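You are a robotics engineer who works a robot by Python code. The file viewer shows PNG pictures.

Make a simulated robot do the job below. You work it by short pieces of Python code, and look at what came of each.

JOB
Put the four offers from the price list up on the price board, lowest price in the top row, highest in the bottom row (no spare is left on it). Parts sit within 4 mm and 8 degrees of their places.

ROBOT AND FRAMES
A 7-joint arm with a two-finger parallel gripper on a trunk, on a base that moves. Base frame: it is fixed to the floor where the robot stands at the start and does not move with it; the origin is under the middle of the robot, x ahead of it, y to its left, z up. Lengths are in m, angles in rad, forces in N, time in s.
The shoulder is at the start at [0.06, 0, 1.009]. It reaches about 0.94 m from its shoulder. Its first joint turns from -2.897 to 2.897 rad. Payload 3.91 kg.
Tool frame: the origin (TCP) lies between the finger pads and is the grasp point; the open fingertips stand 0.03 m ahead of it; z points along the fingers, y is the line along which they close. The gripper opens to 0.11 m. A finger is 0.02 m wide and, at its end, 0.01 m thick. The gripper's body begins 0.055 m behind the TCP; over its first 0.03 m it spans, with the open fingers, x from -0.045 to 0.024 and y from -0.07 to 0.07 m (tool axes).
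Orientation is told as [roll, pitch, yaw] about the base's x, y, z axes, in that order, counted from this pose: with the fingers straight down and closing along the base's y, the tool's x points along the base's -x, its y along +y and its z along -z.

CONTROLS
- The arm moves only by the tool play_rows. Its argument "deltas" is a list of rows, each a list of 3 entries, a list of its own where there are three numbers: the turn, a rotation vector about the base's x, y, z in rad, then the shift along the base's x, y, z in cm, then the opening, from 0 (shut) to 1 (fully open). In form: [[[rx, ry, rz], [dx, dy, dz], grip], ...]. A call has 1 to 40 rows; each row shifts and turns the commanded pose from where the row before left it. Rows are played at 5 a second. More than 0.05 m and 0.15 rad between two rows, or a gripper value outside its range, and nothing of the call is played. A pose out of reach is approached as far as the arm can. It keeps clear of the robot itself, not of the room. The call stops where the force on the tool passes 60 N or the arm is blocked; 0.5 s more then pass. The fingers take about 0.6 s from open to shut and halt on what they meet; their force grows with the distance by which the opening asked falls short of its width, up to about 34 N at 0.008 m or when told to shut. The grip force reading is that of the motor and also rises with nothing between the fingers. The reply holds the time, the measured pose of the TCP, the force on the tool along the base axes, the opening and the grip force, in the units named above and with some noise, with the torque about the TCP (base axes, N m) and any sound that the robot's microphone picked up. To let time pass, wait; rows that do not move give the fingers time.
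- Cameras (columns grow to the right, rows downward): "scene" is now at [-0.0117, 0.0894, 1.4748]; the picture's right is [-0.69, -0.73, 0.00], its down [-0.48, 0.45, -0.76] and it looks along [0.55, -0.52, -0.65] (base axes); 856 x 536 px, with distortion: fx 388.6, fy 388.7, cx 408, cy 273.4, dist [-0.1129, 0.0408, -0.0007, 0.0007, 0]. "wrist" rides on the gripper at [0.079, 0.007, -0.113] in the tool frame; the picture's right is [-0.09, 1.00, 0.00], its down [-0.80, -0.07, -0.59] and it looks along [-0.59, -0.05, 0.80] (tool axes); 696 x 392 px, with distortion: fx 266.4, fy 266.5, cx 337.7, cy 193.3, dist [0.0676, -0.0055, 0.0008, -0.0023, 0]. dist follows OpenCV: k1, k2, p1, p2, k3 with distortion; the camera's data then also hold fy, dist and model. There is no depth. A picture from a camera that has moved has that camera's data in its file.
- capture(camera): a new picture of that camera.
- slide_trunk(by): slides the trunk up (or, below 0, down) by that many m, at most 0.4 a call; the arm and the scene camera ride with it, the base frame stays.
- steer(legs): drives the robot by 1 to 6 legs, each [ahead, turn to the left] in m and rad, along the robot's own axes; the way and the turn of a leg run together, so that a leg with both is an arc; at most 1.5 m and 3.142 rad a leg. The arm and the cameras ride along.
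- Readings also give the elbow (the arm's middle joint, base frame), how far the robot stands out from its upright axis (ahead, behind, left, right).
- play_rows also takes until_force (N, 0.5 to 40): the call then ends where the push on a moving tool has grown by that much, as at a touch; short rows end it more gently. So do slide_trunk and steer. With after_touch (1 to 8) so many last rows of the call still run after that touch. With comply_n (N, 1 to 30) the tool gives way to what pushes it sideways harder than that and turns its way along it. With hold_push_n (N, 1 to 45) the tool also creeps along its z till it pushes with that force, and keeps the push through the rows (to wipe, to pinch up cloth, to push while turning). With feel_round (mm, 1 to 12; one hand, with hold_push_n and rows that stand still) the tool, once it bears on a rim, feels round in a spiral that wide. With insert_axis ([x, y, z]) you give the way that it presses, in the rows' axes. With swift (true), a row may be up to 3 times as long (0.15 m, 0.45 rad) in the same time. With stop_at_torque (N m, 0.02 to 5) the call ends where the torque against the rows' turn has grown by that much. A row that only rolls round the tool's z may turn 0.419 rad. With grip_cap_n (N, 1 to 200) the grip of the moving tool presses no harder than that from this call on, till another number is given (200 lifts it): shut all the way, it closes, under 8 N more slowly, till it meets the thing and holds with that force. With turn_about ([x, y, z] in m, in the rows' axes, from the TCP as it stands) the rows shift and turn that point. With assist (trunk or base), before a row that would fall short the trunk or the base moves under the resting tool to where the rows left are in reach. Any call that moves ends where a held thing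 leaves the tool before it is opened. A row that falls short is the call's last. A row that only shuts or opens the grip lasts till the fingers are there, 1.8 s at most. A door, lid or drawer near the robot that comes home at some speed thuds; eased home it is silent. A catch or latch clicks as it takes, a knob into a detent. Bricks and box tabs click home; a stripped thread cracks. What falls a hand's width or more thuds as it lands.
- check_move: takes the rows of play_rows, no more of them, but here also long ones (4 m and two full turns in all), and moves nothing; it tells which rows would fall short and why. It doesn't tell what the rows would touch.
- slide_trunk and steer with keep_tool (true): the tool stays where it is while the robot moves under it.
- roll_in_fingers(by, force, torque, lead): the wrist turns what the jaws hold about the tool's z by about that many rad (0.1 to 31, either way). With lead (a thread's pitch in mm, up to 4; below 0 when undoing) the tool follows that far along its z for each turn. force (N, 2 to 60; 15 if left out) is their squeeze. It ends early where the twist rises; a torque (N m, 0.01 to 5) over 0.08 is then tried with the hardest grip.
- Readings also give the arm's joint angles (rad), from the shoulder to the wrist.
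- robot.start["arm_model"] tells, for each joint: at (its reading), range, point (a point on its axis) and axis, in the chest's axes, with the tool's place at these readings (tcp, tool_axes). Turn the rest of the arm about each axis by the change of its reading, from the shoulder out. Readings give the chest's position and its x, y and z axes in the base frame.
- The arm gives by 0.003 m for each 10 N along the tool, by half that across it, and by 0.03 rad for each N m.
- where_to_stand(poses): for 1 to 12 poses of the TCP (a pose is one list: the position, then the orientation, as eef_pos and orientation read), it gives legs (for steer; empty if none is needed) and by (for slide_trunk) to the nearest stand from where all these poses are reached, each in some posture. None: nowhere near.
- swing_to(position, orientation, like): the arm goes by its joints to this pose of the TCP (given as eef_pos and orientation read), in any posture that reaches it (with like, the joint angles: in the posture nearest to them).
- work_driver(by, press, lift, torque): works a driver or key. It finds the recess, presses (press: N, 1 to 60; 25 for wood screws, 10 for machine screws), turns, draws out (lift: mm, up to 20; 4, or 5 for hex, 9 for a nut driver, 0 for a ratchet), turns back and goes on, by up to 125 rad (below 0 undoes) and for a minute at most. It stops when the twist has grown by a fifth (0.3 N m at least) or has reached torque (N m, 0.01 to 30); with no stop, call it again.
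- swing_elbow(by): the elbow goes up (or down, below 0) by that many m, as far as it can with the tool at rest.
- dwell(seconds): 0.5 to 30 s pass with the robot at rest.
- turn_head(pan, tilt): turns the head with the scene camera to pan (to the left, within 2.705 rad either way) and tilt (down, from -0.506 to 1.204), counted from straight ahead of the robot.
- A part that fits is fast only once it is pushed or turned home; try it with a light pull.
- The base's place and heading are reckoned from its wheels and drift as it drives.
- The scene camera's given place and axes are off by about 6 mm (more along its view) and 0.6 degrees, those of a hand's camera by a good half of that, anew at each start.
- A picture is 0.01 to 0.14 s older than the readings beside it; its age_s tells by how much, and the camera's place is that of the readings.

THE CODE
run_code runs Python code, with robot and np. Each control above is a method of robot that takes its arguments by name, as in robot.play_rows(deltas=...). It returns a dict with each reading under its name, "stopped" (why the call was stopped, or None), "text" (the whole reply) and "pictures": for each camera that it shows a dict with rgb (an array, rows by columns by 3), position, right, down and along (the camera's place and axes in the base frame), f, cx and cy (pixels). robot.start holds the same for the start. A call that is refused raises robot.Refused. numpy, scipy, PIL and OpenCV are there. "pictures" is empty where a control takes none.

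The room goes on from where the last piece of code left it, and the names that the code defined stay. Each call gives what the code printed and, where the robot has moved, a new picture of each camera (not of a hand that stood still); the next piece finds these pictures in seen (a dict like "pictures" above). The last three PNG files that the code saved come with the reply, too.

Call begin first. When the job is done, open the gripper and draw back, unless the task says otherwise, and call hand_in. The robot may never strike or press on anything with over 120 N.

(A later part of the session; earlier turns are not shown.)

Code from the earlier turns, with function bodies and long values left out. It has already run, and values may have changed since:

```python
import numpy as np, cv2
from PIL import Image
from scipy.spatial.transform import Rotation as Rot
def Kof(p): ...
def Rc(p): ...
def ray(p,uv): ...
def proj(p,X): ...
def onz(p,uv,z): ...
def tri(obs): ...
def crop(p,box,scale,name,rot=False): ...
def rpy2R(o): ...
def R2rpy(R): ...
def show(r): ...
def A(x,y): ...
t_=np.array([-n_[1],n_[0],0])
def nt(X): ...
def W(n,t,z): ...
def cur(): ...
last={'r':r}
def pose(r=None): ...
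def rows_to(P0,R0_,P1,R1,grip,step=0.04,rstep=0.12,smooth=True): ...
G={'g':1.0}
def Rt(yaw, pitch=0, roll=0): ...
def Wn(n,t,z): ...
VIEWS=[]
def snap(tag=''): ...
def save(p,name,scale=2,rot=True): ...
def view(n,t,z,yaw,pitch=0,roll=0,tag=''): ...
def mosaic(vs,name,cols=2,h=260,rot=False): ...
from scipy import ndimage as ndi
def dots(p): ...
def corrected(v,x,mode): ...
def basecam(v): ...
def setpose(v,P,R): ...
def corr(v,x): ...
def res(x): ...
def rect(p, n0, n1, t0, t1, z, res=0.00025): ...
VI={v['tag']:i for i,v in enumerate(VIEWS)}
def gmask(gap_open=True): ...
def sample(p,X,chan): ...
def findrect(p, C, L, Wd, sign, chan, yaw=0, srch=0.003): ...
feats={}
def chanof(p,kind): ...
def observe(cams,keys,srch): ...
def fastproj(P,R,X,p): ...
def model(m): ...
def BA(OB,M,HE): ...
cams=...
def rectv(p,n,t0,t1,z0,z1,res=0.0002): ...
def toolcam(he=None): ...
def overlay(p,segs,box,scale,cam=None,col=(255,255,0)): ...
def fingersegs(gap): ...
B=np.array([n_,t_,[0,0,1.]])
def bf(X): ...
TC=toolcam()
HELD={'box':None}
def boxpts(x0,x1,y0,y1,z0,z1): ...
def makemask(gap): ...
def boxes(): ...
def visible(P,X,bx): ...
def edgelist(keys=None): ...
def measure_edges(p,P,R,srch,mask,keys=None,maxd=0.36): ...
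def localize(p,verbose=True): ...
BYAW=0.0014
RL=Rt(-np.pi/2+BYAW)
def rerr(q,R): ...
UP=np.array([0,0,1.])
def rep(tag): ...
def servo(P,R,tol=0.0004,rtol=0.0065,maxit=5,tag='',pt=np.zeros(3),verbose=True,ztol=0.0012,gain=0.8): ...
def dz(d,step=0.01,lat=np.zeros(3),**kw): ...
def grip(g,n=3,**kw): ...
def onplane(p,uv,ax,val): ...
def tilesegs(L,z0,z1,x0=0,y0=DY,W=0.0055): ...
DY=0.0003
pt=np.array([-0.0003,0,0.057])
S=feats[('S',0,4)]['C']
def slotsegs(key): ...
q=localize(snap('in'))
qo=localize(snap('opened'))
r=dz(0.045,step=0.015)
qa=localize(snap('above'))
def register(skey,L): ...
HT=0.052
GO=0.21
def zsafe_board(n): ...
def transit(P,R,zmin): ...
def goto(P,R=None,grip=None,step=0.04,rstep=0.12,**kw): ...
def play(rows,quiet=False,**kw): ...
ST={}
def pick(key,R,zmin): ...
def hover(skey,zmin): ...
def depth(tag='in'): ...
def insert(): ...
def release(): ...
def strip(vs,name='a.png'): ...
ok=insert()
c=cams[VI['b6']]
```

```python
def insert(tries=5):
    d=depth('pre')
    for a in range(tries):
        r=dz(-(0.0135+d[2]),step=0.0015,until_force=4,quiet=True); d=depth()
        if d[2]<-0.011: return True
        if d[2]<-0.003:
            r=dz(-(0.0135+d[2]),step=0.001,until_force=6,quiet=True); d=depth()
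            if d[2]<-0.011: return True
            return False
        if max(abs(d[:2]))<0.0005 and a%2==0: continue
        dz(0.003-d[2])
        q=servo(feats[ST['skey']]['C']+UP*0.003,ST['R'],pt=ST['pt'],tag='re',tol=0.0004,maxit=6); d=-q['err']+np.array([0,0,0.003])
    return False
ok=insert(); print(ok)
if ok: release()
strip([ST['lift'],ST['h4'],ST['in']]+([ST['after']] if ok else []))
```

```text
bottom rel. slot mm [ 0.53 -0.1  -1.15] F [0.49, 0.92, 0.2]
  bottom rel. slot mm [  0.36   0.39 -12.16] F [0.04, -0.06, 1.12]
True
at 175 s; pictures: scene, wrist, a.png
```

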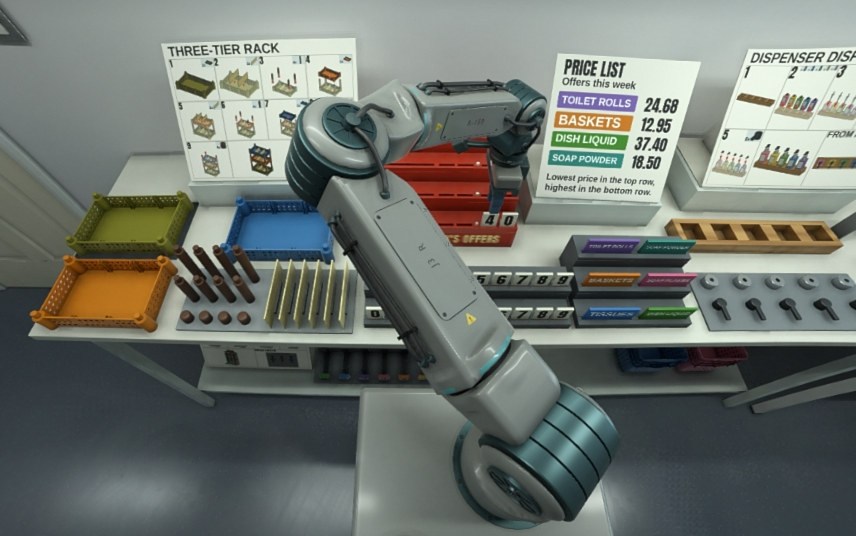

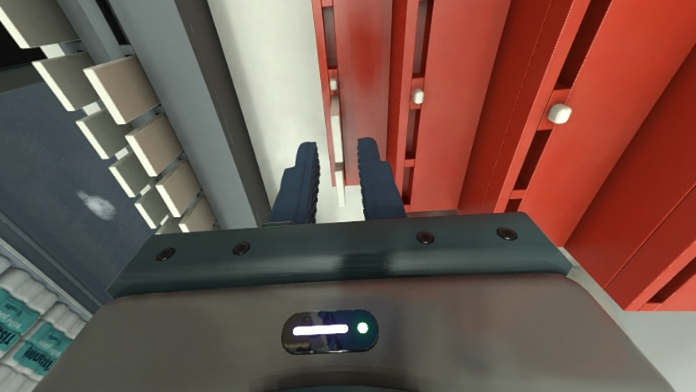

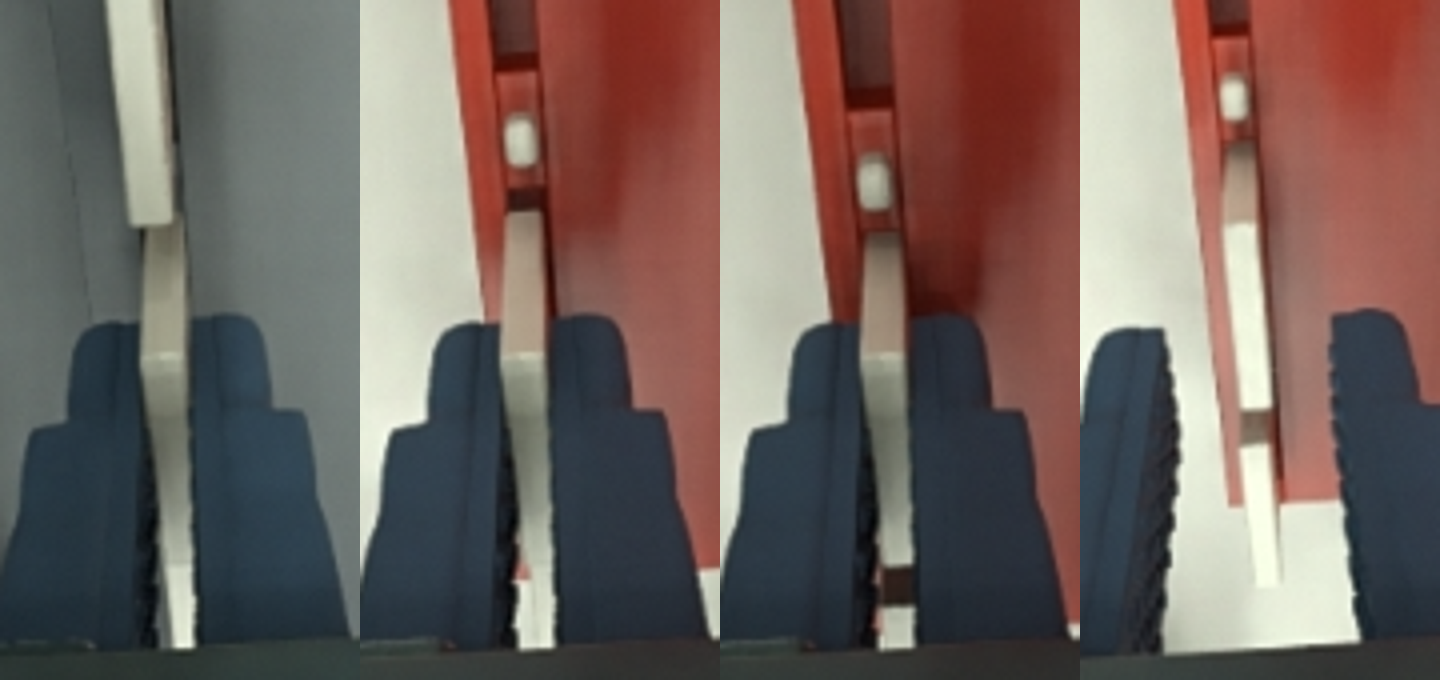

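```python
def servo(P,R,tol=0.0004,rtol=0.0065,maxit=5,tag='',pt=np.zeros(3),verbose=True,ztol=0.0012,gain=0.7):
    for it in range(maxit+1):
        q=localize(snap(tag),verbose=False)
        d=P-(q['TP']+q['TR']@pt); rv=rerr(q,R); db=B@d
        ok=max(abs(db[:2]))<tol+0.00004*max(0,it-1) and abs(db[2])<ztol and max(abs(rv))<rtol+0.0002*it
        if verbose and (ok or it==maxit or verbose>1): print(f"  {tag} it{it} edges {len(q['ob'])}/{sum(abs(o['N']@t_)>0.9 for o in q['ob'])} err mm {(db*1000).round(2)} mrad {(B@rv*1000).round(1)} read-vis {(B@(q['P']-q['TP'])*1000).round(1)}")
        if ok or it==maxit: break
        rv=np.where(abs(rv)>=rtol,rv,0)
        dT=d-np.cross(rv,q['TR']@pt)
        assert np.linalg.norm(dT)<0.012, dT
        if np.linalg.norm(dT)<0.0014: dT=dT*gain
        play([[rv.tolist(),(dT*100).tolist(),G['g']]])
    q['err']=db; q['ok']=ok
    return q
def job(key,skey,R=None,zp=1.0,zb=None):
    R=RL if R is None else R
    zb=zb or max(1.0,feats[skey]['C'][2]+0.057+0.035)
    print(key,'->',skey)
    z0=max(zp,pose()[0][2]+0.012)
    pick(key,R,z0); hover(skey,max(zb,zp))
    ok=insert()
    if ok: release()
    pics=[ST['lift'],ST['h4'],ST['in']]+([ST['after']] if ok else [])
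    print('  seated' if ok else '  NOT SEATED'); return ok,pics
ok,p1=job(('D',1,7),('S',0,2)); strip(p1,'a.png')
if ok:
    ok,p2=job(('D',1,3),('S',0,1)); strip(p2,'b.png')
```

```text
('D', 1, 7) -> ('S', 0, 2)
  hover it0 edges 45/13 err mm [0.1  0.7  0.19] mrad [-1.5 -1.4 -4.1] read-vis [ 0.5 -1.3  0. ]
  down it2 edges 36/12 err mm [ 0.47 -0.39 -0.62] mrad [-2.4  0.4 -4.7] read-vis [-0.6  0.2  0.7]
  picked ('D', 1, 7) gap 0.0049 F [0.23, 0.08, 0.11] pt [-0.53  0.   57.62] (gripped view [ 0.16  0.32 57.22])
  h20 it2 edges 88/23 err mm [0.43 0.23 0.65] mrad [-2.5 -1.  -5.5] read-vis [-0.5  0.4  1.4]
  h4 it1 edges 79/22 err mm [ 0.1  -0.24 -0.29] mrad [-2.9 -1.  -5.6] read-vis [0.3 0.4 0. ]
  bottom rel. slot mm [-0.12  0.22  4.29] F [-0.24, -0.34, -0.21]
  bottom rel. slot mm [ 0.08  1.98 -0.12] F [0.28, -0.27, 0.91]
  re it2 edges 75/19 err mm [0.26 0.31 0.28] mrad [-2.8 -1.1 -5.3] read-vis [ 0.2  0.  -0.1]
  bottom rel. slot mm [ -0.34  -0.02 -12.15] F [-0.14, 0.38, 0.51]
  seated
('D', 1, 3) -> ('S', 0, 1)
  hover it1 edges 69/17 err mm [-0.64  0.36  0.71] mrad [-1.9 -1.3 -4.8] read-vis [0.1 0.7 0.5]
  down it2 edges 54/15 err mm [-0.41 -0.18 -0.02] mrad [-2.2 -1.4 -5. ] read-vis [-0.   0.2  1.4]
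  picked ('D', 1, 3) gap 0.0051 F [-0.4, 0.04, 0.53] pt [-0.3   0.   57.02] (gripped view [-0.1  -0.49 56.9 ])
  h20 it1 edges 81/18 err mm [-0.13 -0.43 -0.22] mrad [-2.  -1.  -5.5] read-vis [-0.   0.3  1.5]
  h4 it6 edges 68/15 err mm [0.39 0.12 0.14] mrad [-1.4 -1.1 -5.3] read-vis [-0.1  0.7 -0.2]
  bottom rel. slot mm [-0.41 -0.14  3.82] F [-0.22, -0.03, -0.08]
  bottom rel. slot mm [ -0.47  -0.32 -10.9 ] F [1.04, -3.06, 0.87]
  bottom rel. slot mm [ -0.47  -0.28 -12.26] F [1.51, -0.61, 0.08]
  seated
at 244 s; pictures: scene, wrist, a.png, b.png
```

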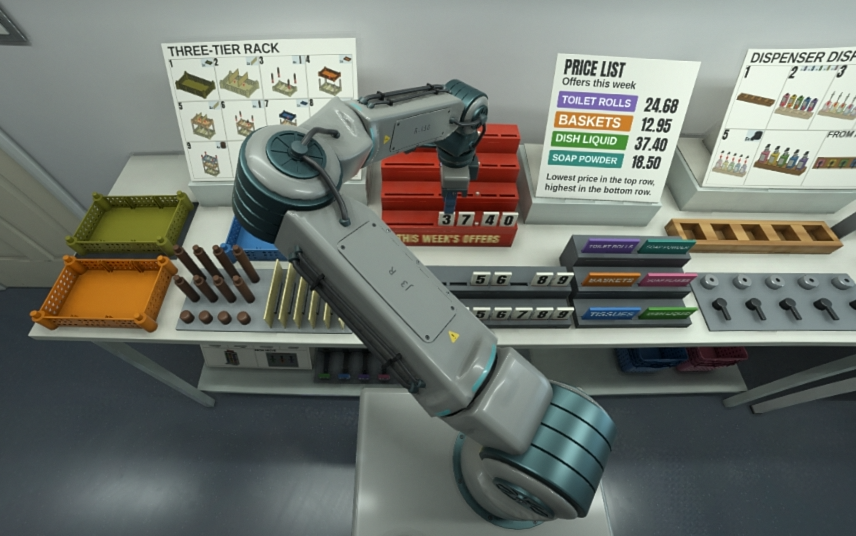

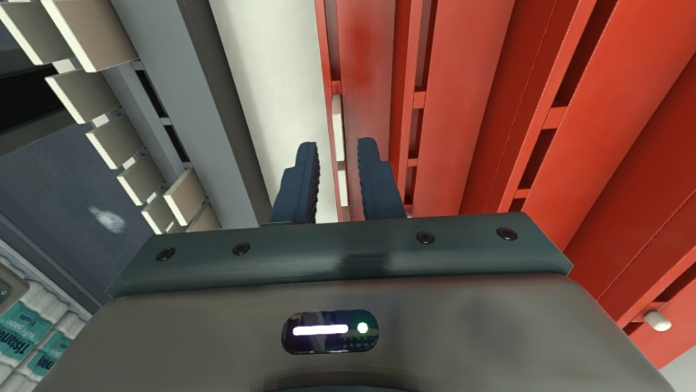

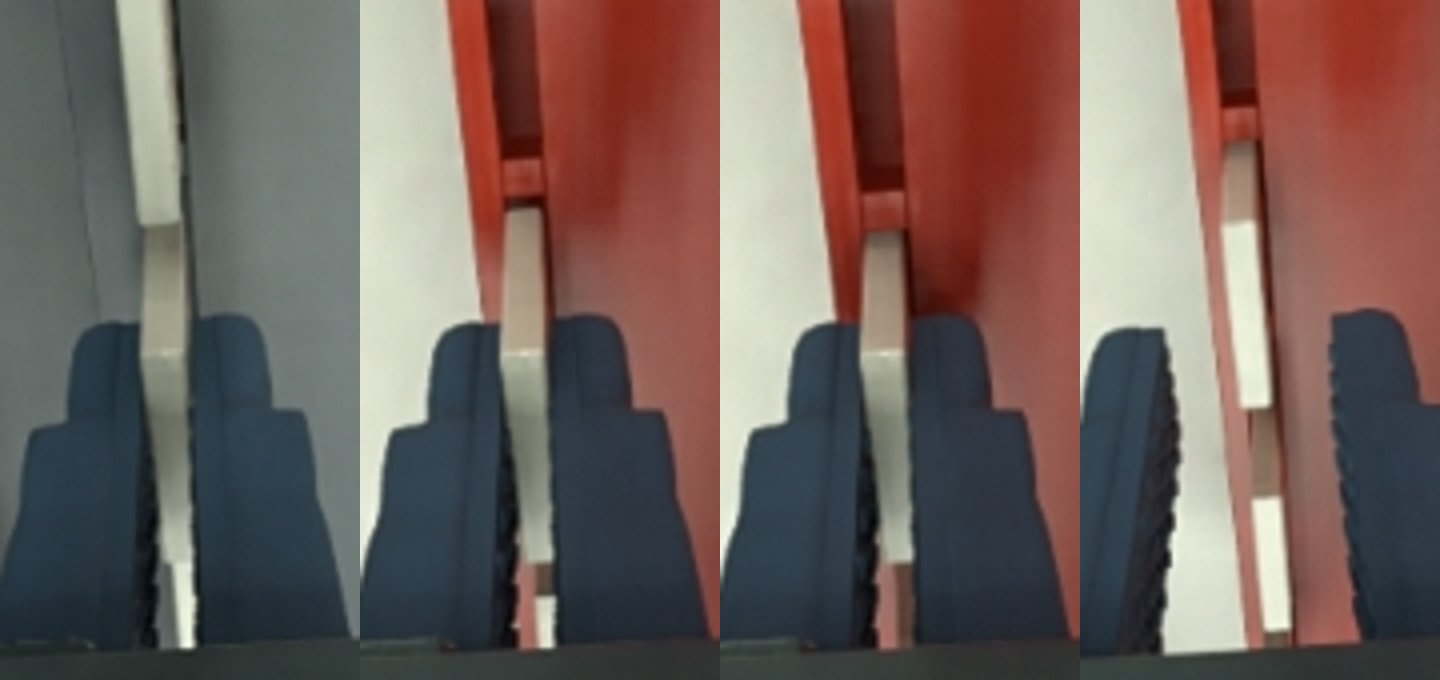

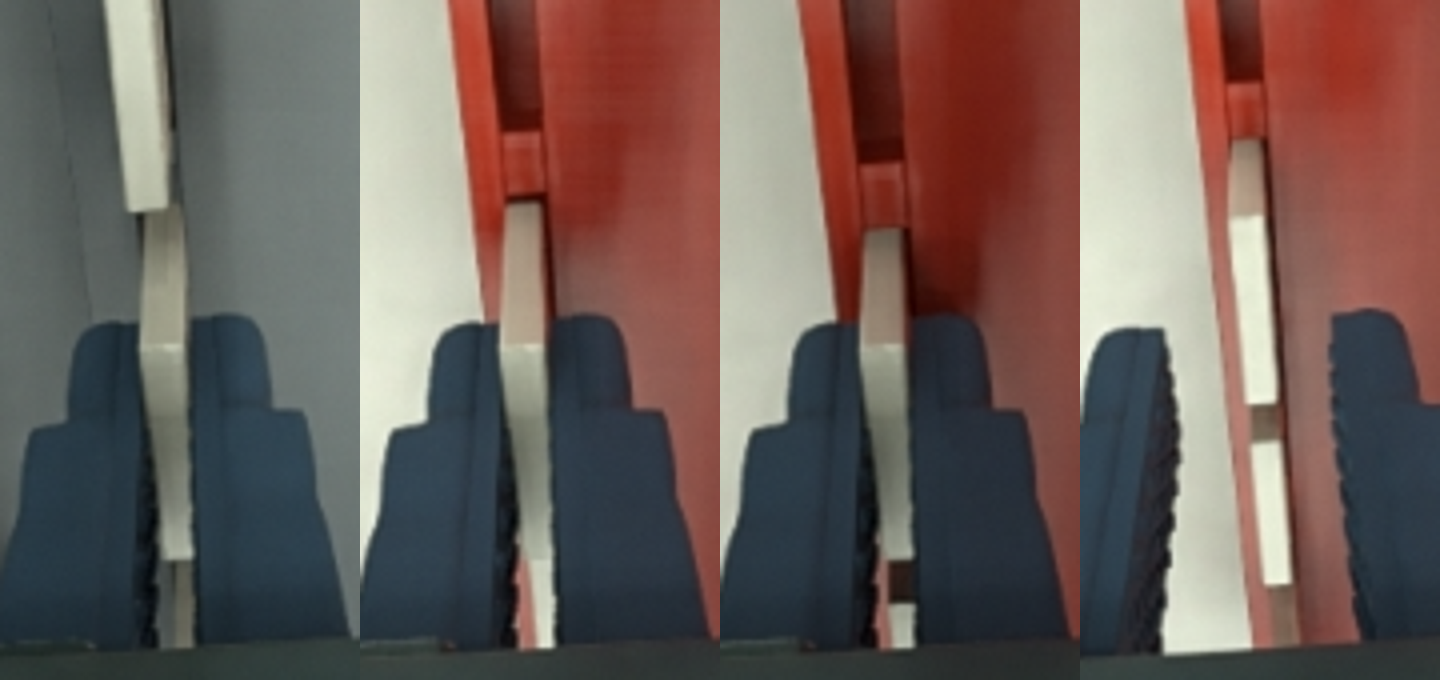

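```python
def edgeprof(p,X,ax,srch):
    s=np.arange(-srch,srch,0.00005); Y=np.array(X)+s[:,None,None]*np.array(ax)+np.linspace(-0.0013,0.0013,5)[None,:,None]*np.array([0,1,0])
    uv=fastproj(TC['position'],Rc(TC),Y.reshape(-1,3),p); im=p['rgb'].astype(float)
    val=np.stack([ndi.map_coordinates(im[...,c],[uv[:,1],uv[:,0]],order=1).reshape(len(s),5).mean(1) for c in range(3)],1)
    g=np.linalg.norm(ndi.gaussian_filter1d(val,8,axis=0,order=1,mode='nearest'),axis=1); j=g[10:-10].argmax()+10
    return s[j],g[j]
def inhand(p,L,pt):
    zb=pt[2]; zt=zb-HT; x=pt[0]; h=L/2-0.0003
    o=[edgeprof(p,(x+h,DY,zb),(1,0,0),0.003),edgeprof(p,(x+h,DY,zt),(1,0,0),0.003),edgeprof(p,(x-h,DY,zt),(1,0,0),0.003)]
    return np.array([x+a[0] for a in o]),np.array([a[1] for a in o])
tags=[(i,v['tag']) for i,v in enumerate(VIEWS)]
gi=[i for i,t in tags if t=='gripped']
for i in gi:
    for j in (i-1,i,i+1,i+2,i+3):
        x,g=inhand(VIEWS[j],0.0337,np.array([0,0,0.057])); print(j,VIEWS[j]['tag'],(x*1000).round(2),g.round(1),bf(VIEWS[j]['P']))
    print()
i=gi[-1]; strip([VIEWS[j] for j in (i-1,i,i+1,i+2)])
```

```text
55 down [-1.95  0.5  -0.25] [1.2 2.3 6.5] [0.532 0.087 0.923]
56 gripped [-2.    0.05 -0.8 ] [1.4 2.1 6.6] [0.5318 0.0869 0.9231]
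57 lift [-0.5  0.1 -0.9] [6.5 2.  0.7] [0.532  0.086  0.9528]
58 held [-0.65 -1.1  -0.65] [0.8 2.4 1.6] [ 0.5982 -0.0009  1.058 ]
59 h20 [-0.5  -1.2  -0.75] [3.4 1.6 1.4] [ 0.6789 -0.197   0.9701]

73 down [-0.9  0.4 -0.4] [0.4 3.4 7.9] [ 0.5326 -0.0803  0.9223]
74 gripped [-1.65  0.05 -0.9 ] [0.4 2.4 7. ] [ 0.5327 -0.0805  0.9222]
75 lift [-2.5  -1.05 -0.95] [3.2 1.4 1.4] [ 0.534  -0.0808  0.946 ]
76 h20 [-0.7  0.2 -0.9] [6.1 1.6 1.1] [ 0.6764 -0.1568  0.9662]
77 h20 [-0.7  0.2 -0.9] [5.9 1.7 1.1] [ 0.6776 -0.1559  0.9673]

94 down [ 0.2   0.35 -0.2 ] [0.1 2.7 7.7] [ 0.5321 -0.2067  0.9236]
95 gripped [ 1.2  0.5 -0.4] [0.2 2.  7.1] [ 0.5325 -0.2072  0.9234]
96 lift [-2.5  -0.55 -0.5 ] [2.9 1.7 1. ] [ 0.533  -0.2054  0.9474]
97 h20 [-0.2   0.55 -0.15] [5.5 1.9 1.7] [ 0.676  -0.1029  0.9711]
98 h20 [-0.25  0.55 -0.5 ] [4.7 2.2 1.8] [ 0.6797 -0.1023  0.9675]

113 down [ 2.45  0.45 -0.5 ] [0.3 3.2 8.1] [ 0.5334 -0.0389  0.9237]
114 gripped [-0.25  1.25  0.1 ] [0.5 2.7 8.1] [ 0.5336 -0.0391  0.9235]
115 lift [-0.15  0.15  0.2 ] [3.2 1.4 5.5] [ 0.5343 -0.0387  0.948 ]
116 h20 [0.6  1.35 0.15] [4.9 1.5 1.9] [ 0.6781 -0.0623  0.9659]
117 h20 [0.6  1.35 0.15] [5.2 1.5 1.9] [ 0.6777 -0.0603  0.9691]
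at 244 s; pictures: a.png
```

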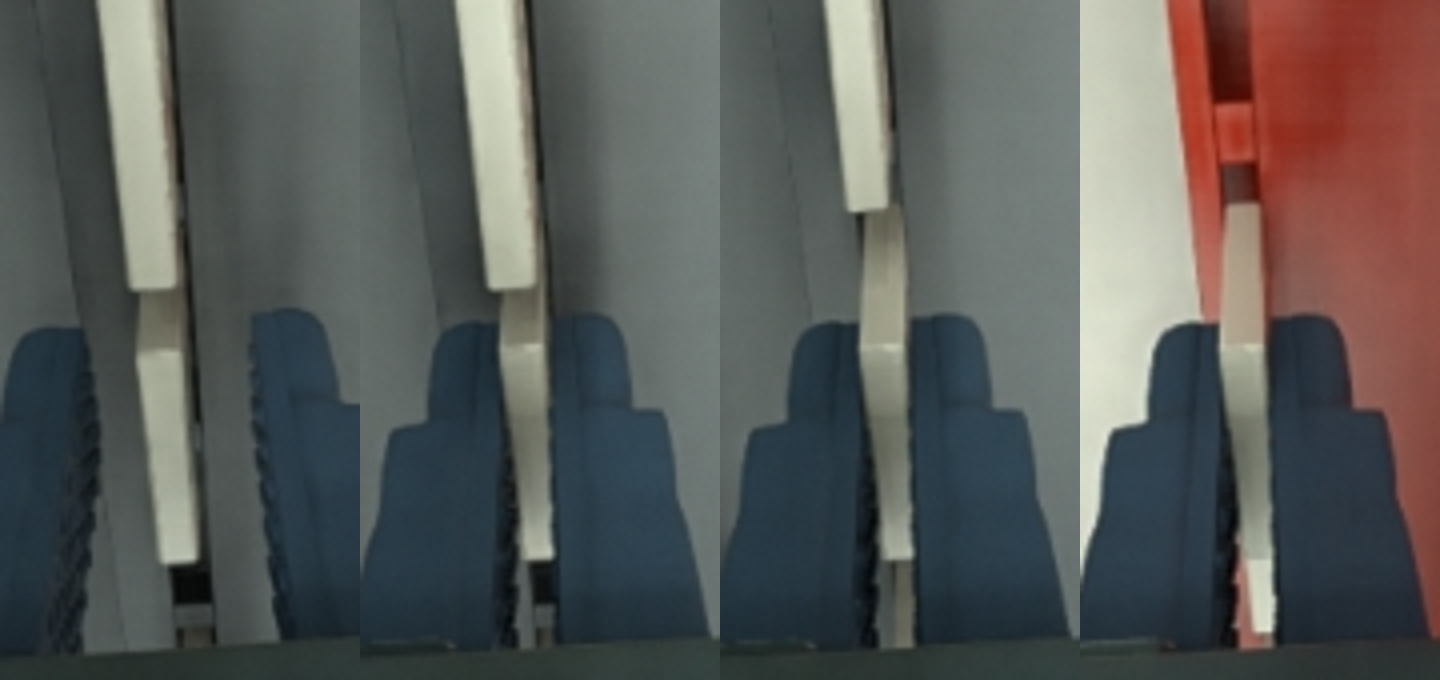

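```python
def hover(skey,zmin,rtol=0.0065):
    S=feats[skey]['C']; pt=ST['pt']; R=ST['R']
    transit(S+UP*0.02-R@pt,R,zmin)
    q=servo(S+UP*0.02,R,pt=pt,tag='h20',tol=0.001,maxit=3,rtol=rtol); assert max(abs(q['err']))<0.003
    x,g=inhand(q,ST['L'],pt); print('  in hand x',(x*1000).round(2),g.round(1)); ST['h20']=q
    lat=np.zeros(3)
    if g[0]>2 and abs(x[0]-pt[0])<0.002: 
        lat=-(x[0]-0.00014-pt[0])*R[:,0]; pt[0]=x[0]-0.00014
    r=dz(-0.0165+q['err'][2],until_force=4,lat=lat+B.T@np.r_[q['err'][:2],0]*0.7); assert not r['stopped']
    q=servo(S+UP*0.0035,R,pt=pt,tag='h4',tol=0.0003,maxit=8,rtol=rtol); ST['h4']=q; ST['skey']=skey
    return q
q=pick(('N',0,1),RL,1.04)
q=hover(('S',0,0),1.04,rtol=0.005)
Image.fromarray(np.hstack([overlay(v,[],(285,0,395,235),4) for v in (ST['down'],ST['lift'],ST['h4'])])).save('a.png')
```

```text
hover it1 edges 45/3 err mm [ 0.1  -0.81  0.62] mrad [-0.2 -0.6 -2.1] read-vis [ 0.4 -0.2 -0.5]
  down it1 edges 24/3 err mm [ 0.36  0.29 -0.27] mrad [-0.3  0.9 -3.2] read-vis [ 1.2 -0.4 -1.5]
  picked ('N', 0, 1) gap 0.0054 F [-0.01, 0.17, 0.08] pt [ 0.27  0.   57.27] (gripped view [ 0.4  -0.3  56.25])
  h20 it0 edges 75/14 err mm [-0.49 -0.1   0.36] mrad [-0.7  2.9 -2.9] read-vis [-0.3  0.4 -1.3]
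  in hand x [ 0.77  0.22 -2.18] [3.  2.5 0.1]
  h4 it5 edges 68/12 err mm [-0.39  0.29  0.25] mrad [-0.6  2.5 -4. ] read-vis [-0.3  0.2 -0.7]
at 272 s; pictures: scene, wrist, a.png
```

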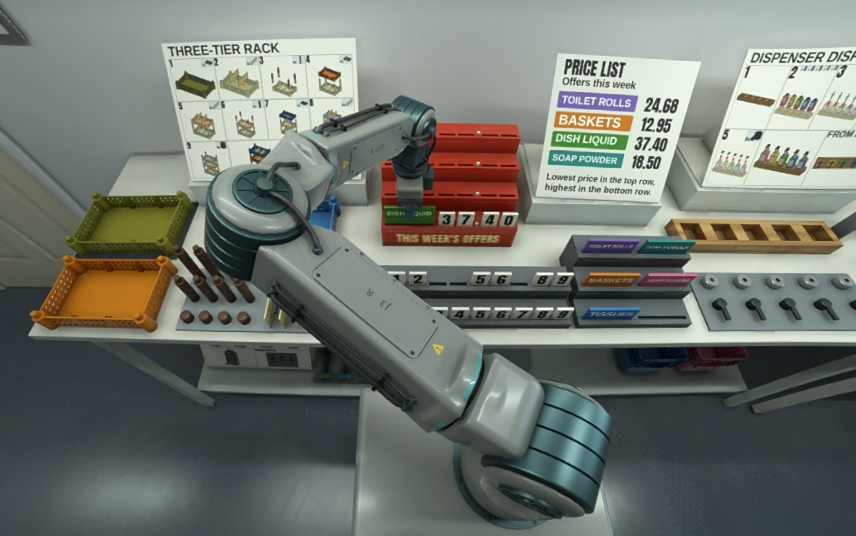

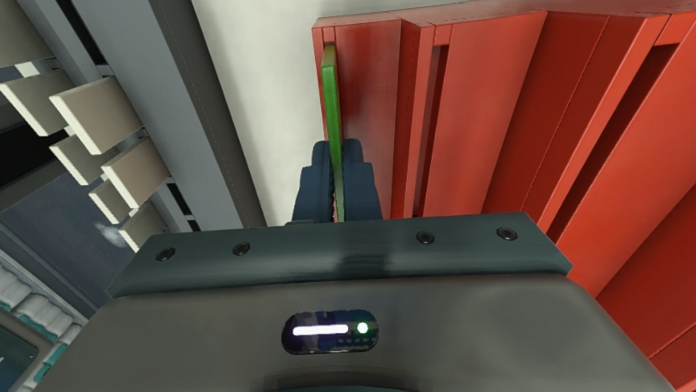

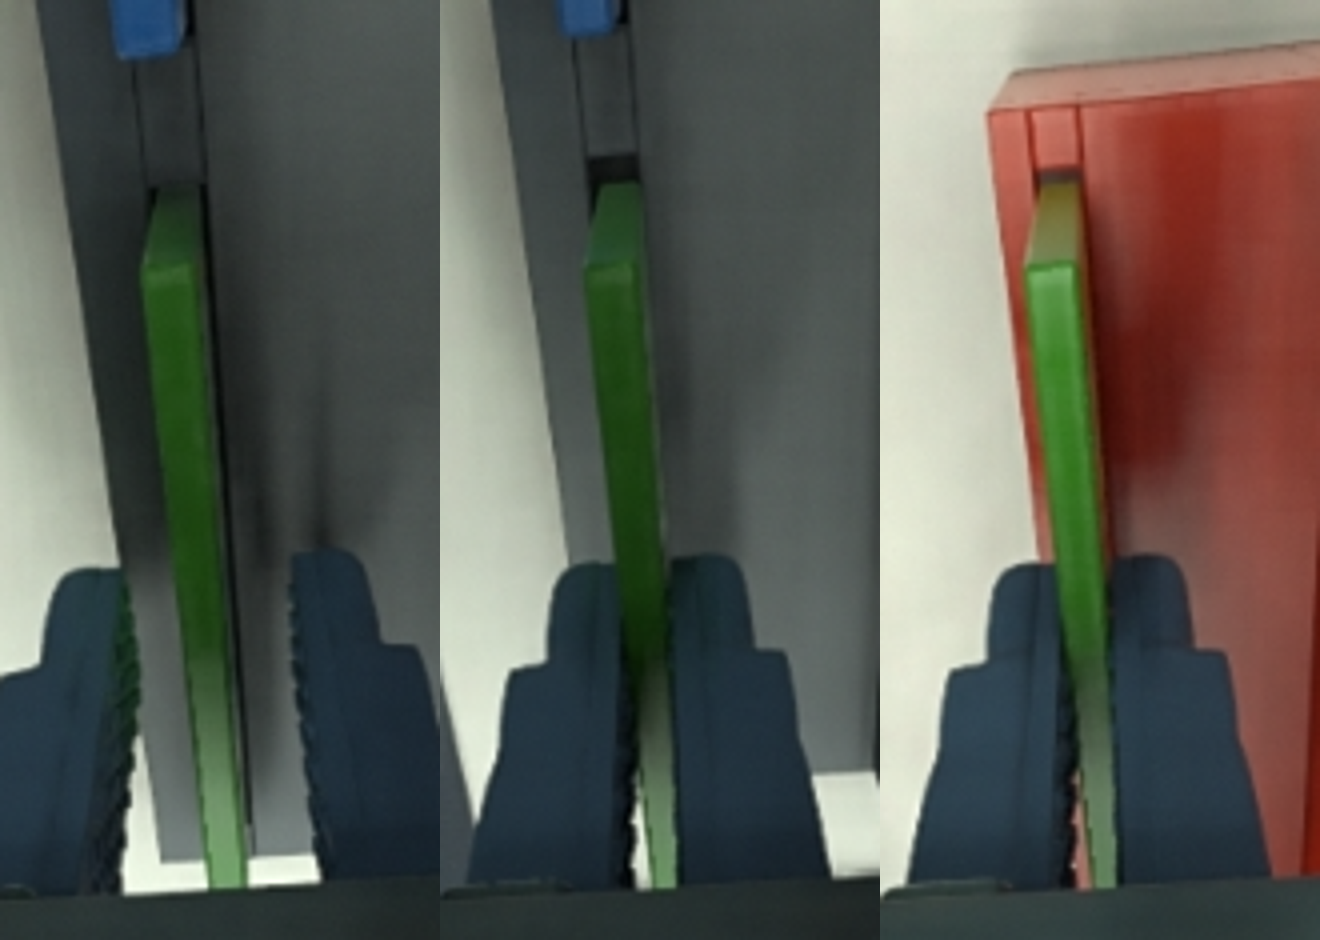

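```python
ok=insert(); print(ok)
if ok: release()
Image.fromarray(np.hstack([overlay(v,[],(285,0,395,235),4) for v in [ST['in']]+([ST['after']] if ok else [])])).save('a.png')
```

```text
bottom rel. slot mm [ 0.37 -0.28  3.24] F [-0.11, -0.44, -0.3]
  bottom rel. slot mm [  0.44  -0.09 -12.95] F [-0.64, 0.07, -0.43]
True
at 279 s; pictures: scene, wrist, a.png
```

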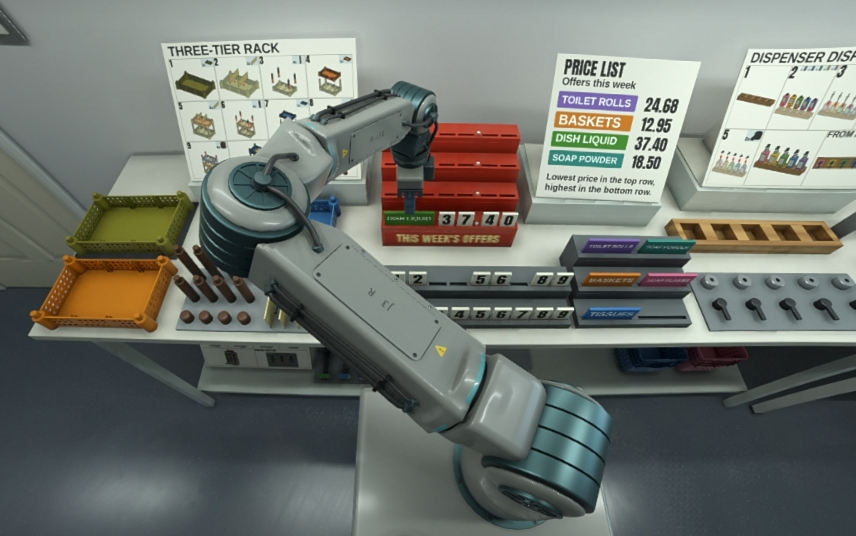

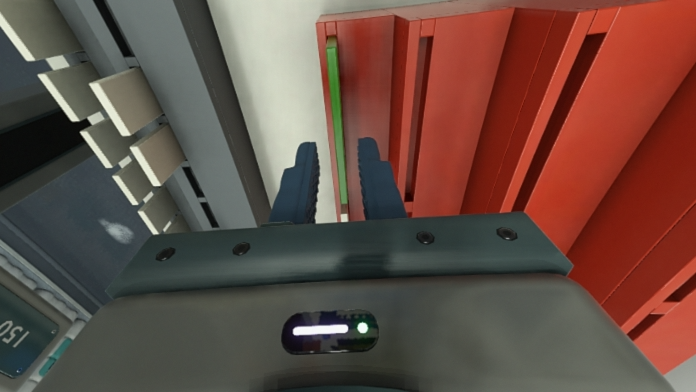

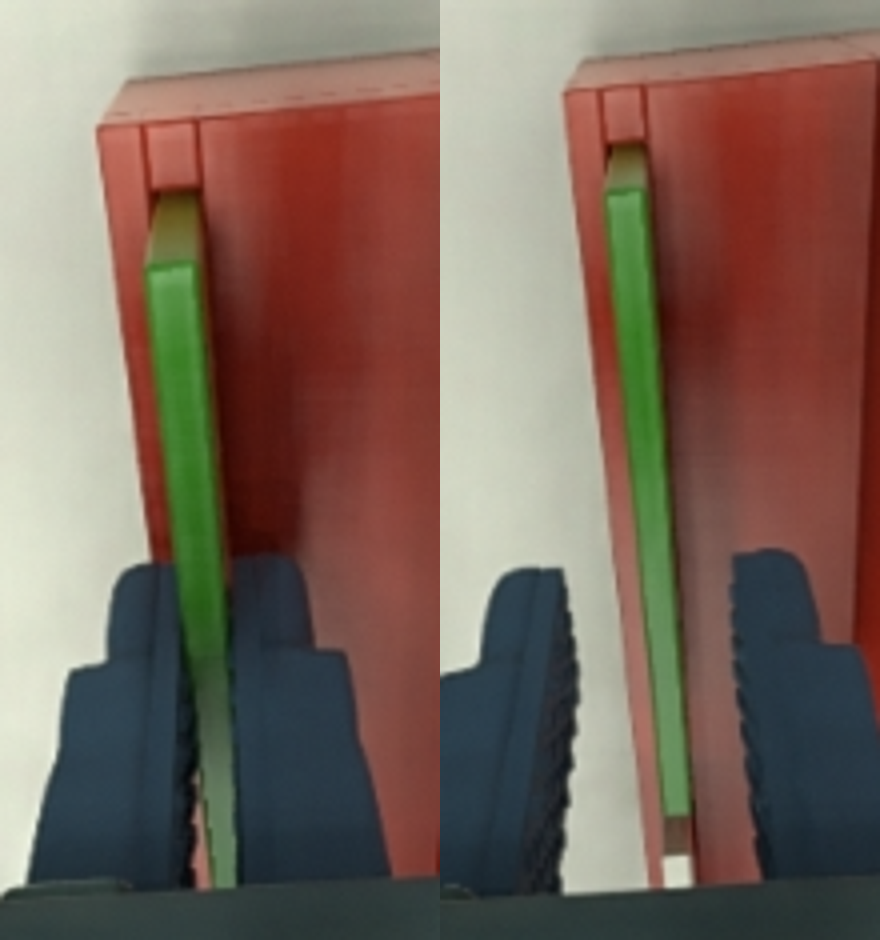

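```python
def job(key,skey,R=None,zp=1.0):
    R=RL if R is None else R
    zb=feats[skey]['C'][2]+0.057+0.06
    print(key,'->',skey)
    z0=max(zp,pose()[0][2]+0.012)
    pick(key,R,z0); hover(skey,max(zb,zp),rtol=0.005 if key[0]=='N' else 0.0065)
    ok=insert()
    if ok: release()
    pics=[ST['lift'],ST['h4'],ST['in']]+([ST['after']] if ok else [])
    print('  seated' if ok else '  NOT SEATED'); return ok,pics
def jobs(lst):
    for (key,skey,*kw),nm in zip(lst,['a.png','b.png','c.png']):
        ok,p=job(key,skey,**(kw[0] if kw else {}))
        if key[0]=='N': Image.fromarray(np.hstack([overlay(v,[],(290,0,390,235),3.5) for v in p])).save(nm)
        else: strip(p,nm)
        if not ok: break
jobs([(('D',1,8),('S',1,4)),(('D',1,6),('S',1,3))])
```

```text
('D', 1, 8) -> ('S', 1, 4)
  hover it0 edges 36/11 err mm [0.79 0.93 0.02] mrad [ 0.5  1.8 -2.9] read-vis [0.2 0.3 0.3]
  down it1 edges 28/10 err mm [ 0.43 -0.01 -0.6 ] mrad [ 0.9  1.4 -2.8] read-vis [-0.7 -0.1  0.6]
  picked ('D', 1, 8) gap 0.0052 F [-0.11, -0.28, 0.5] pt [ 0.04  0.   57.6 ] (gripped view [-0.38 -0.07 57.88])
  h20 it3 edges 60/14 err mm [-0.17 -0.83 -0.41] mrad [-0.4  0.9 -3. ] read-vis [-0.3  0.   0. ]
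  in hand x [-0.11  0.69 -0.31] [3.5 1.2 1.9]
  h4 it4 edges 55/14 err mm [ 0.27 -0.01 -0.03] mrad [-0.5  1.3 -3.2] read-vis [-0.4 -1.   1.6]
  bottom rel. slot mm [-0.12  0.17  3.32] F [-0.1, 0.47, -0.39]
  bottom rel. slot mm [  0.31  -0.23 -12.14] F [-0.12, -0.57, 0.49]
  seated
('D', 1, 6) -> ('S', 1, 3)
  hover it1 edges 37/10 err mm [-1.    0.59 -0.47] mrad [ 0.2  1.1 -2.7] read-vis [ 0.2 -0.4  0.8]
  down it2 edges 34/10 err mm [0.29 0.3  0.36] mrad [ 0.6  0.1 -2.9] read-vis [-0.2  0.3  0.3]
  picked ('D', 1, 6) gap 0.0051 F [0.04, -0.07, -0.43] pt [ 0.33  0.   56.64] (gripped view [ 0.22  0.11 56.45])
  h20 it2 edges 49/8 err mm [-0.22 -0.19 -0.49] mrad [-0.   0.7 -3.2] read-vis [-1.4 -0.8 -0. ]
  in hand x [ 0.48  1.08 -0.02] [3.8 1.3 1.6]
  h4 it2 edges 50/10 err mm [ 0.17 -0.31 -0.16] mrad [ 0.2  0.8 -2.7] read-vis [-0.8  0.5  0.2]
  bottom rel. slot mm [-0.18  0.32  3.67] F [0.06, 0.21, -0.19]
  bottom rel. slot mm [ -0.46   0.47 -12.25] F [0.48, -0.3, 3.26]
  seated
at 343 s; pictures: scene, wrist, a.png, b.png
```

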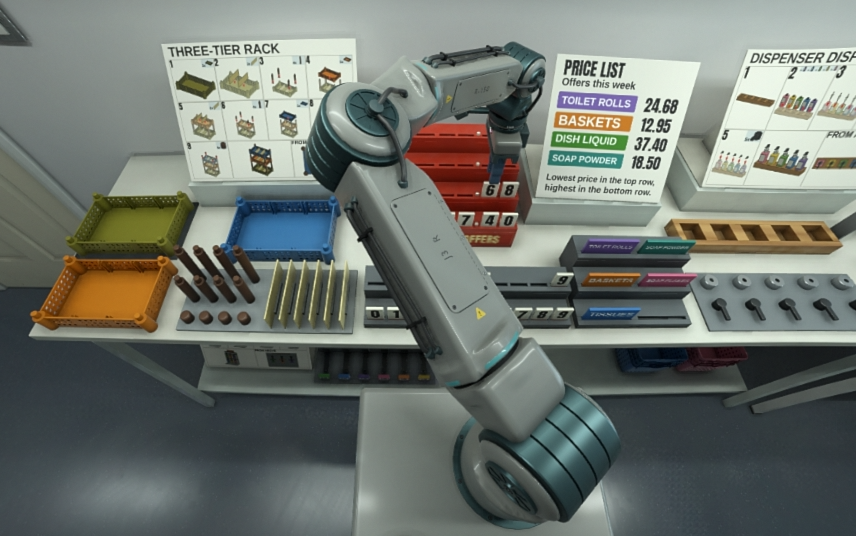

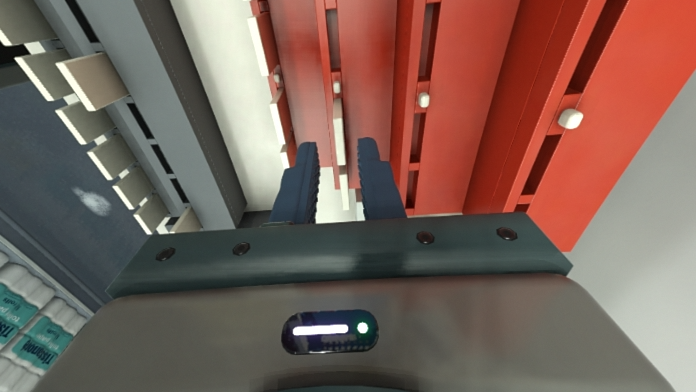

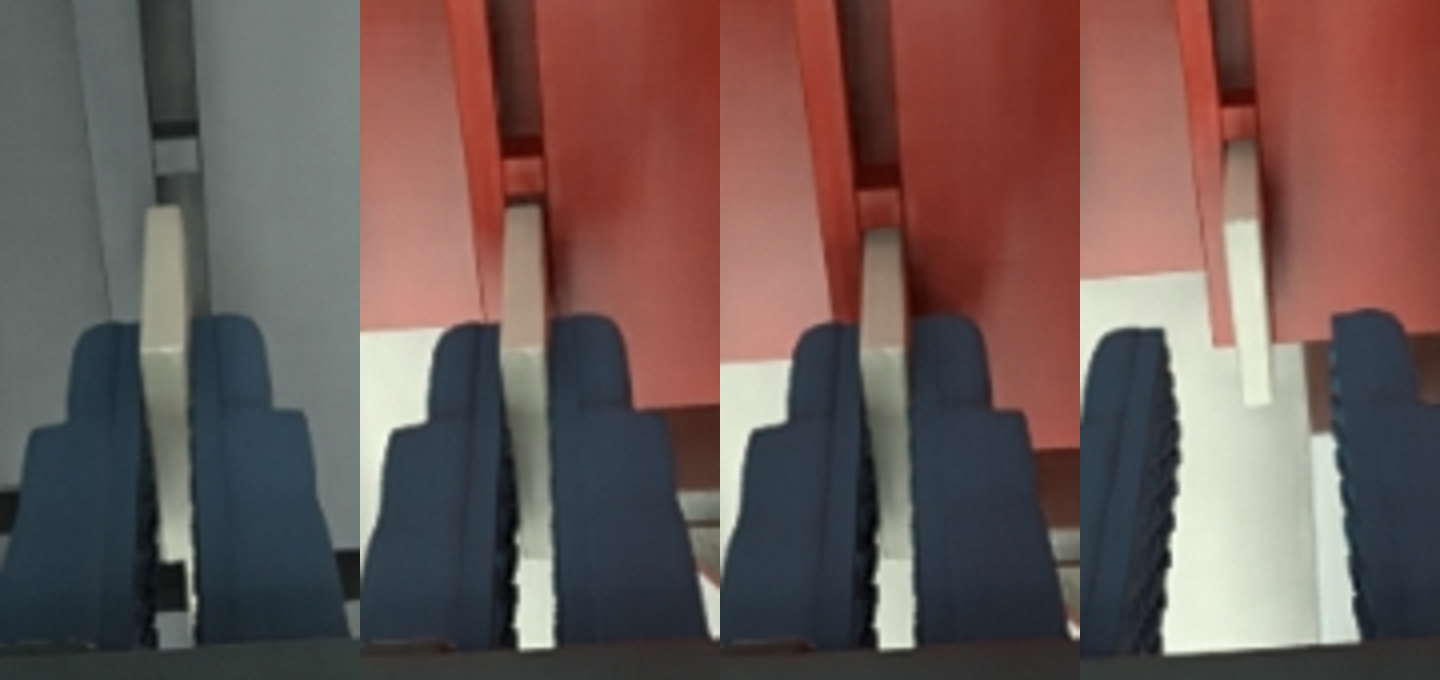

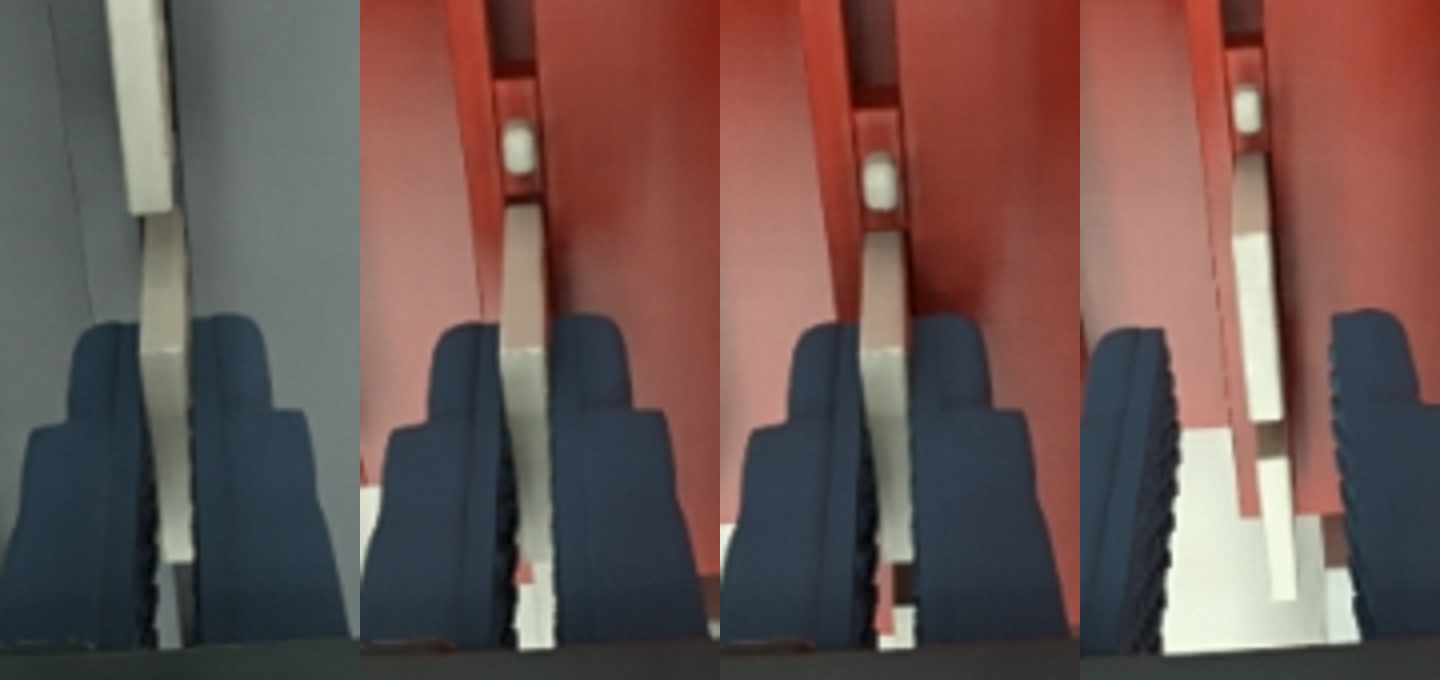

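```python
def chk(pts,R):
    P0,Rn=pose(); rows=[]
    for P in pts:
        rows.append([Rot.from_matrix(R@Rn.T).as_rotvec().tolist(),((P-P0)*100).tolist(),G['g']]); P0=P; Rn=R
    return robot.check_move(deltas=rows)['text']
for j in (0,1,2,4,5,8,9):
    C=feats[('D',0,j)]['C']; print(j,chk([C+UP*0.16,C+UP*0.005],RL))
for j in (0,4):
    C=feats[('S',3,j)]['C']; print('top',j,chk([Wn(0.6,-0.1,1.134),C+UP*0.117,C+UP*0.045],RL))
C=feats[('N',2,1)]['C']; print(chk([C+UP*0.16,C+UP*0.005],RL))
```

```text
0 every row is in reach
1 every row is in reach
2 every row is in reach
4 every row is in reach
5 every row is in reach
8 every row is in reach
9 every row is in reach
top 0 every row is in reach
top 4 every row is in reach
every row is in reach
at 343 s; pictures: scene, wrist
```

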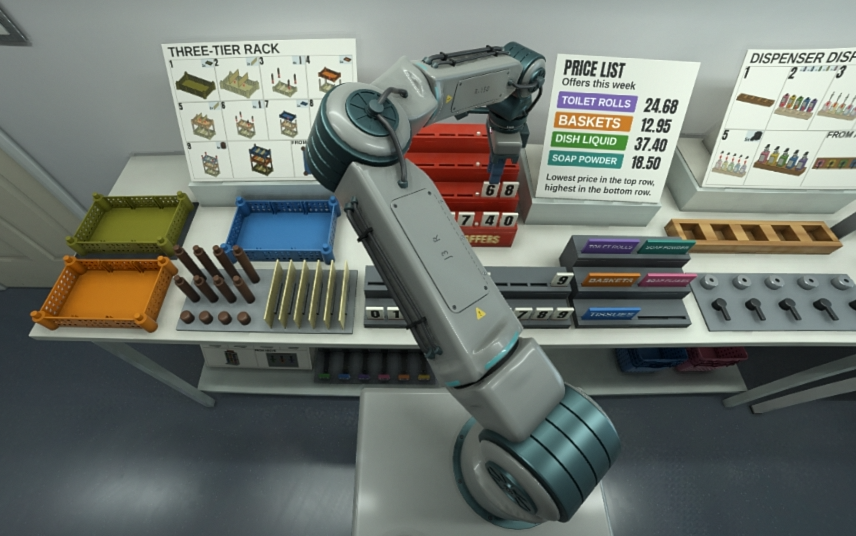

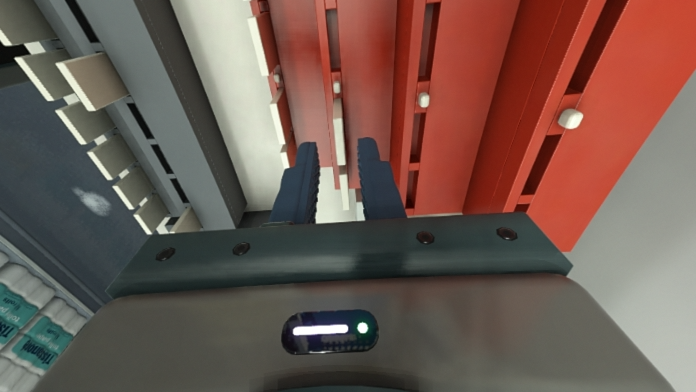

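```python
jobs([(('D',0,4),('S',1,2)),(('D',1,2),('S',1,1))])
```

```text
('D', 0, 4) -> ('S', 1, 2)
  hover it1 edges 27/9 err mm [-0.67 -0.66  0.44] mrad [ 1.9  0.7 -2.8] read-vis [ 0.3 -0.1 -0.3]
  down it1 edges 19/7 err mm [-0.46 -0.19  0.07] mrad [ 1.6  1.5 -2.7] read-vis [ 0.  -0.5  0.2]
  picked ('D', 0, 4) gap 0.0049 F [0.41, 0.11, 0.18] pt [-0.1   0.   56.93] (gripped view [-0.61 -0.68 56.78])
  h20 it1 edges 51/13 err mm [-0.52 -0.37  0.45] mrad [ 1.3  1.5 -2.9] read-vis [ 0.2  0.4 -0.4]
  in hand x [-0.5   0.15 -0.8 ] [3.9 2.5 2.2]
  h4 it4 edges 53/14 err mm [-0.03 -0.37  0.35] mrad [ 1.9  1.8 -2.9] read-vis [0.3 0.6 1.1]
  bottom rel. slot mm [0.02 0.37 3.19] F [0.28, -0.15, -0.23]
  bottom rel. slot mm [  0.07   0.22 -12.56] F [-0.33, -0.62, 0.72]
  seated
('D', 1, 2) -> ('S', 1, 1)
  hover it0 edges 48/13 err mm [ 0.63 -0.78  0.73] mrad [-1.2  2.6 -2.7] read-vis [-1.1  0.4  0.9]
  down it3 edges 36/11 err mm [-0.42 -0.24 -0.1 ] mrad [-1.4  1.3 -2.4] read-vis [0.3 0.7 0.9]
  picked ('D', 1, 2) gap 0.0049 F [0.05, 0.05, 0.12] pt [-0.32  0.   57.09] (gripped view [-0.23 -0.58 56.9 ])
  h20 it1 edges 55/11 err mm [ 0.16  0.21 -0.57] mrad [-1.8  1.3 -3.2] read-vis [0.7 0.2 0.2]
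  in hand x [-0.82  0.03 -0.97] [5.7 2.6 1.2]
  h4 it5 edges 51/10 err mm [ 0.06  0.21 -0.19] mrad [-2.   1.5 -2.5] read-vis [ 1.4  0.3 -0.5]
  bottom rel. slot mm [0.06 0.01 4.57] F [-0.12, -0.36, -0.04]
  bottom rel. slot mm [  0.22  -0.07 -12.22] F [0.18, -0.3, 0.46]
  seated
at 410 s; pictures: scene, wrist, a.png, b.png
```

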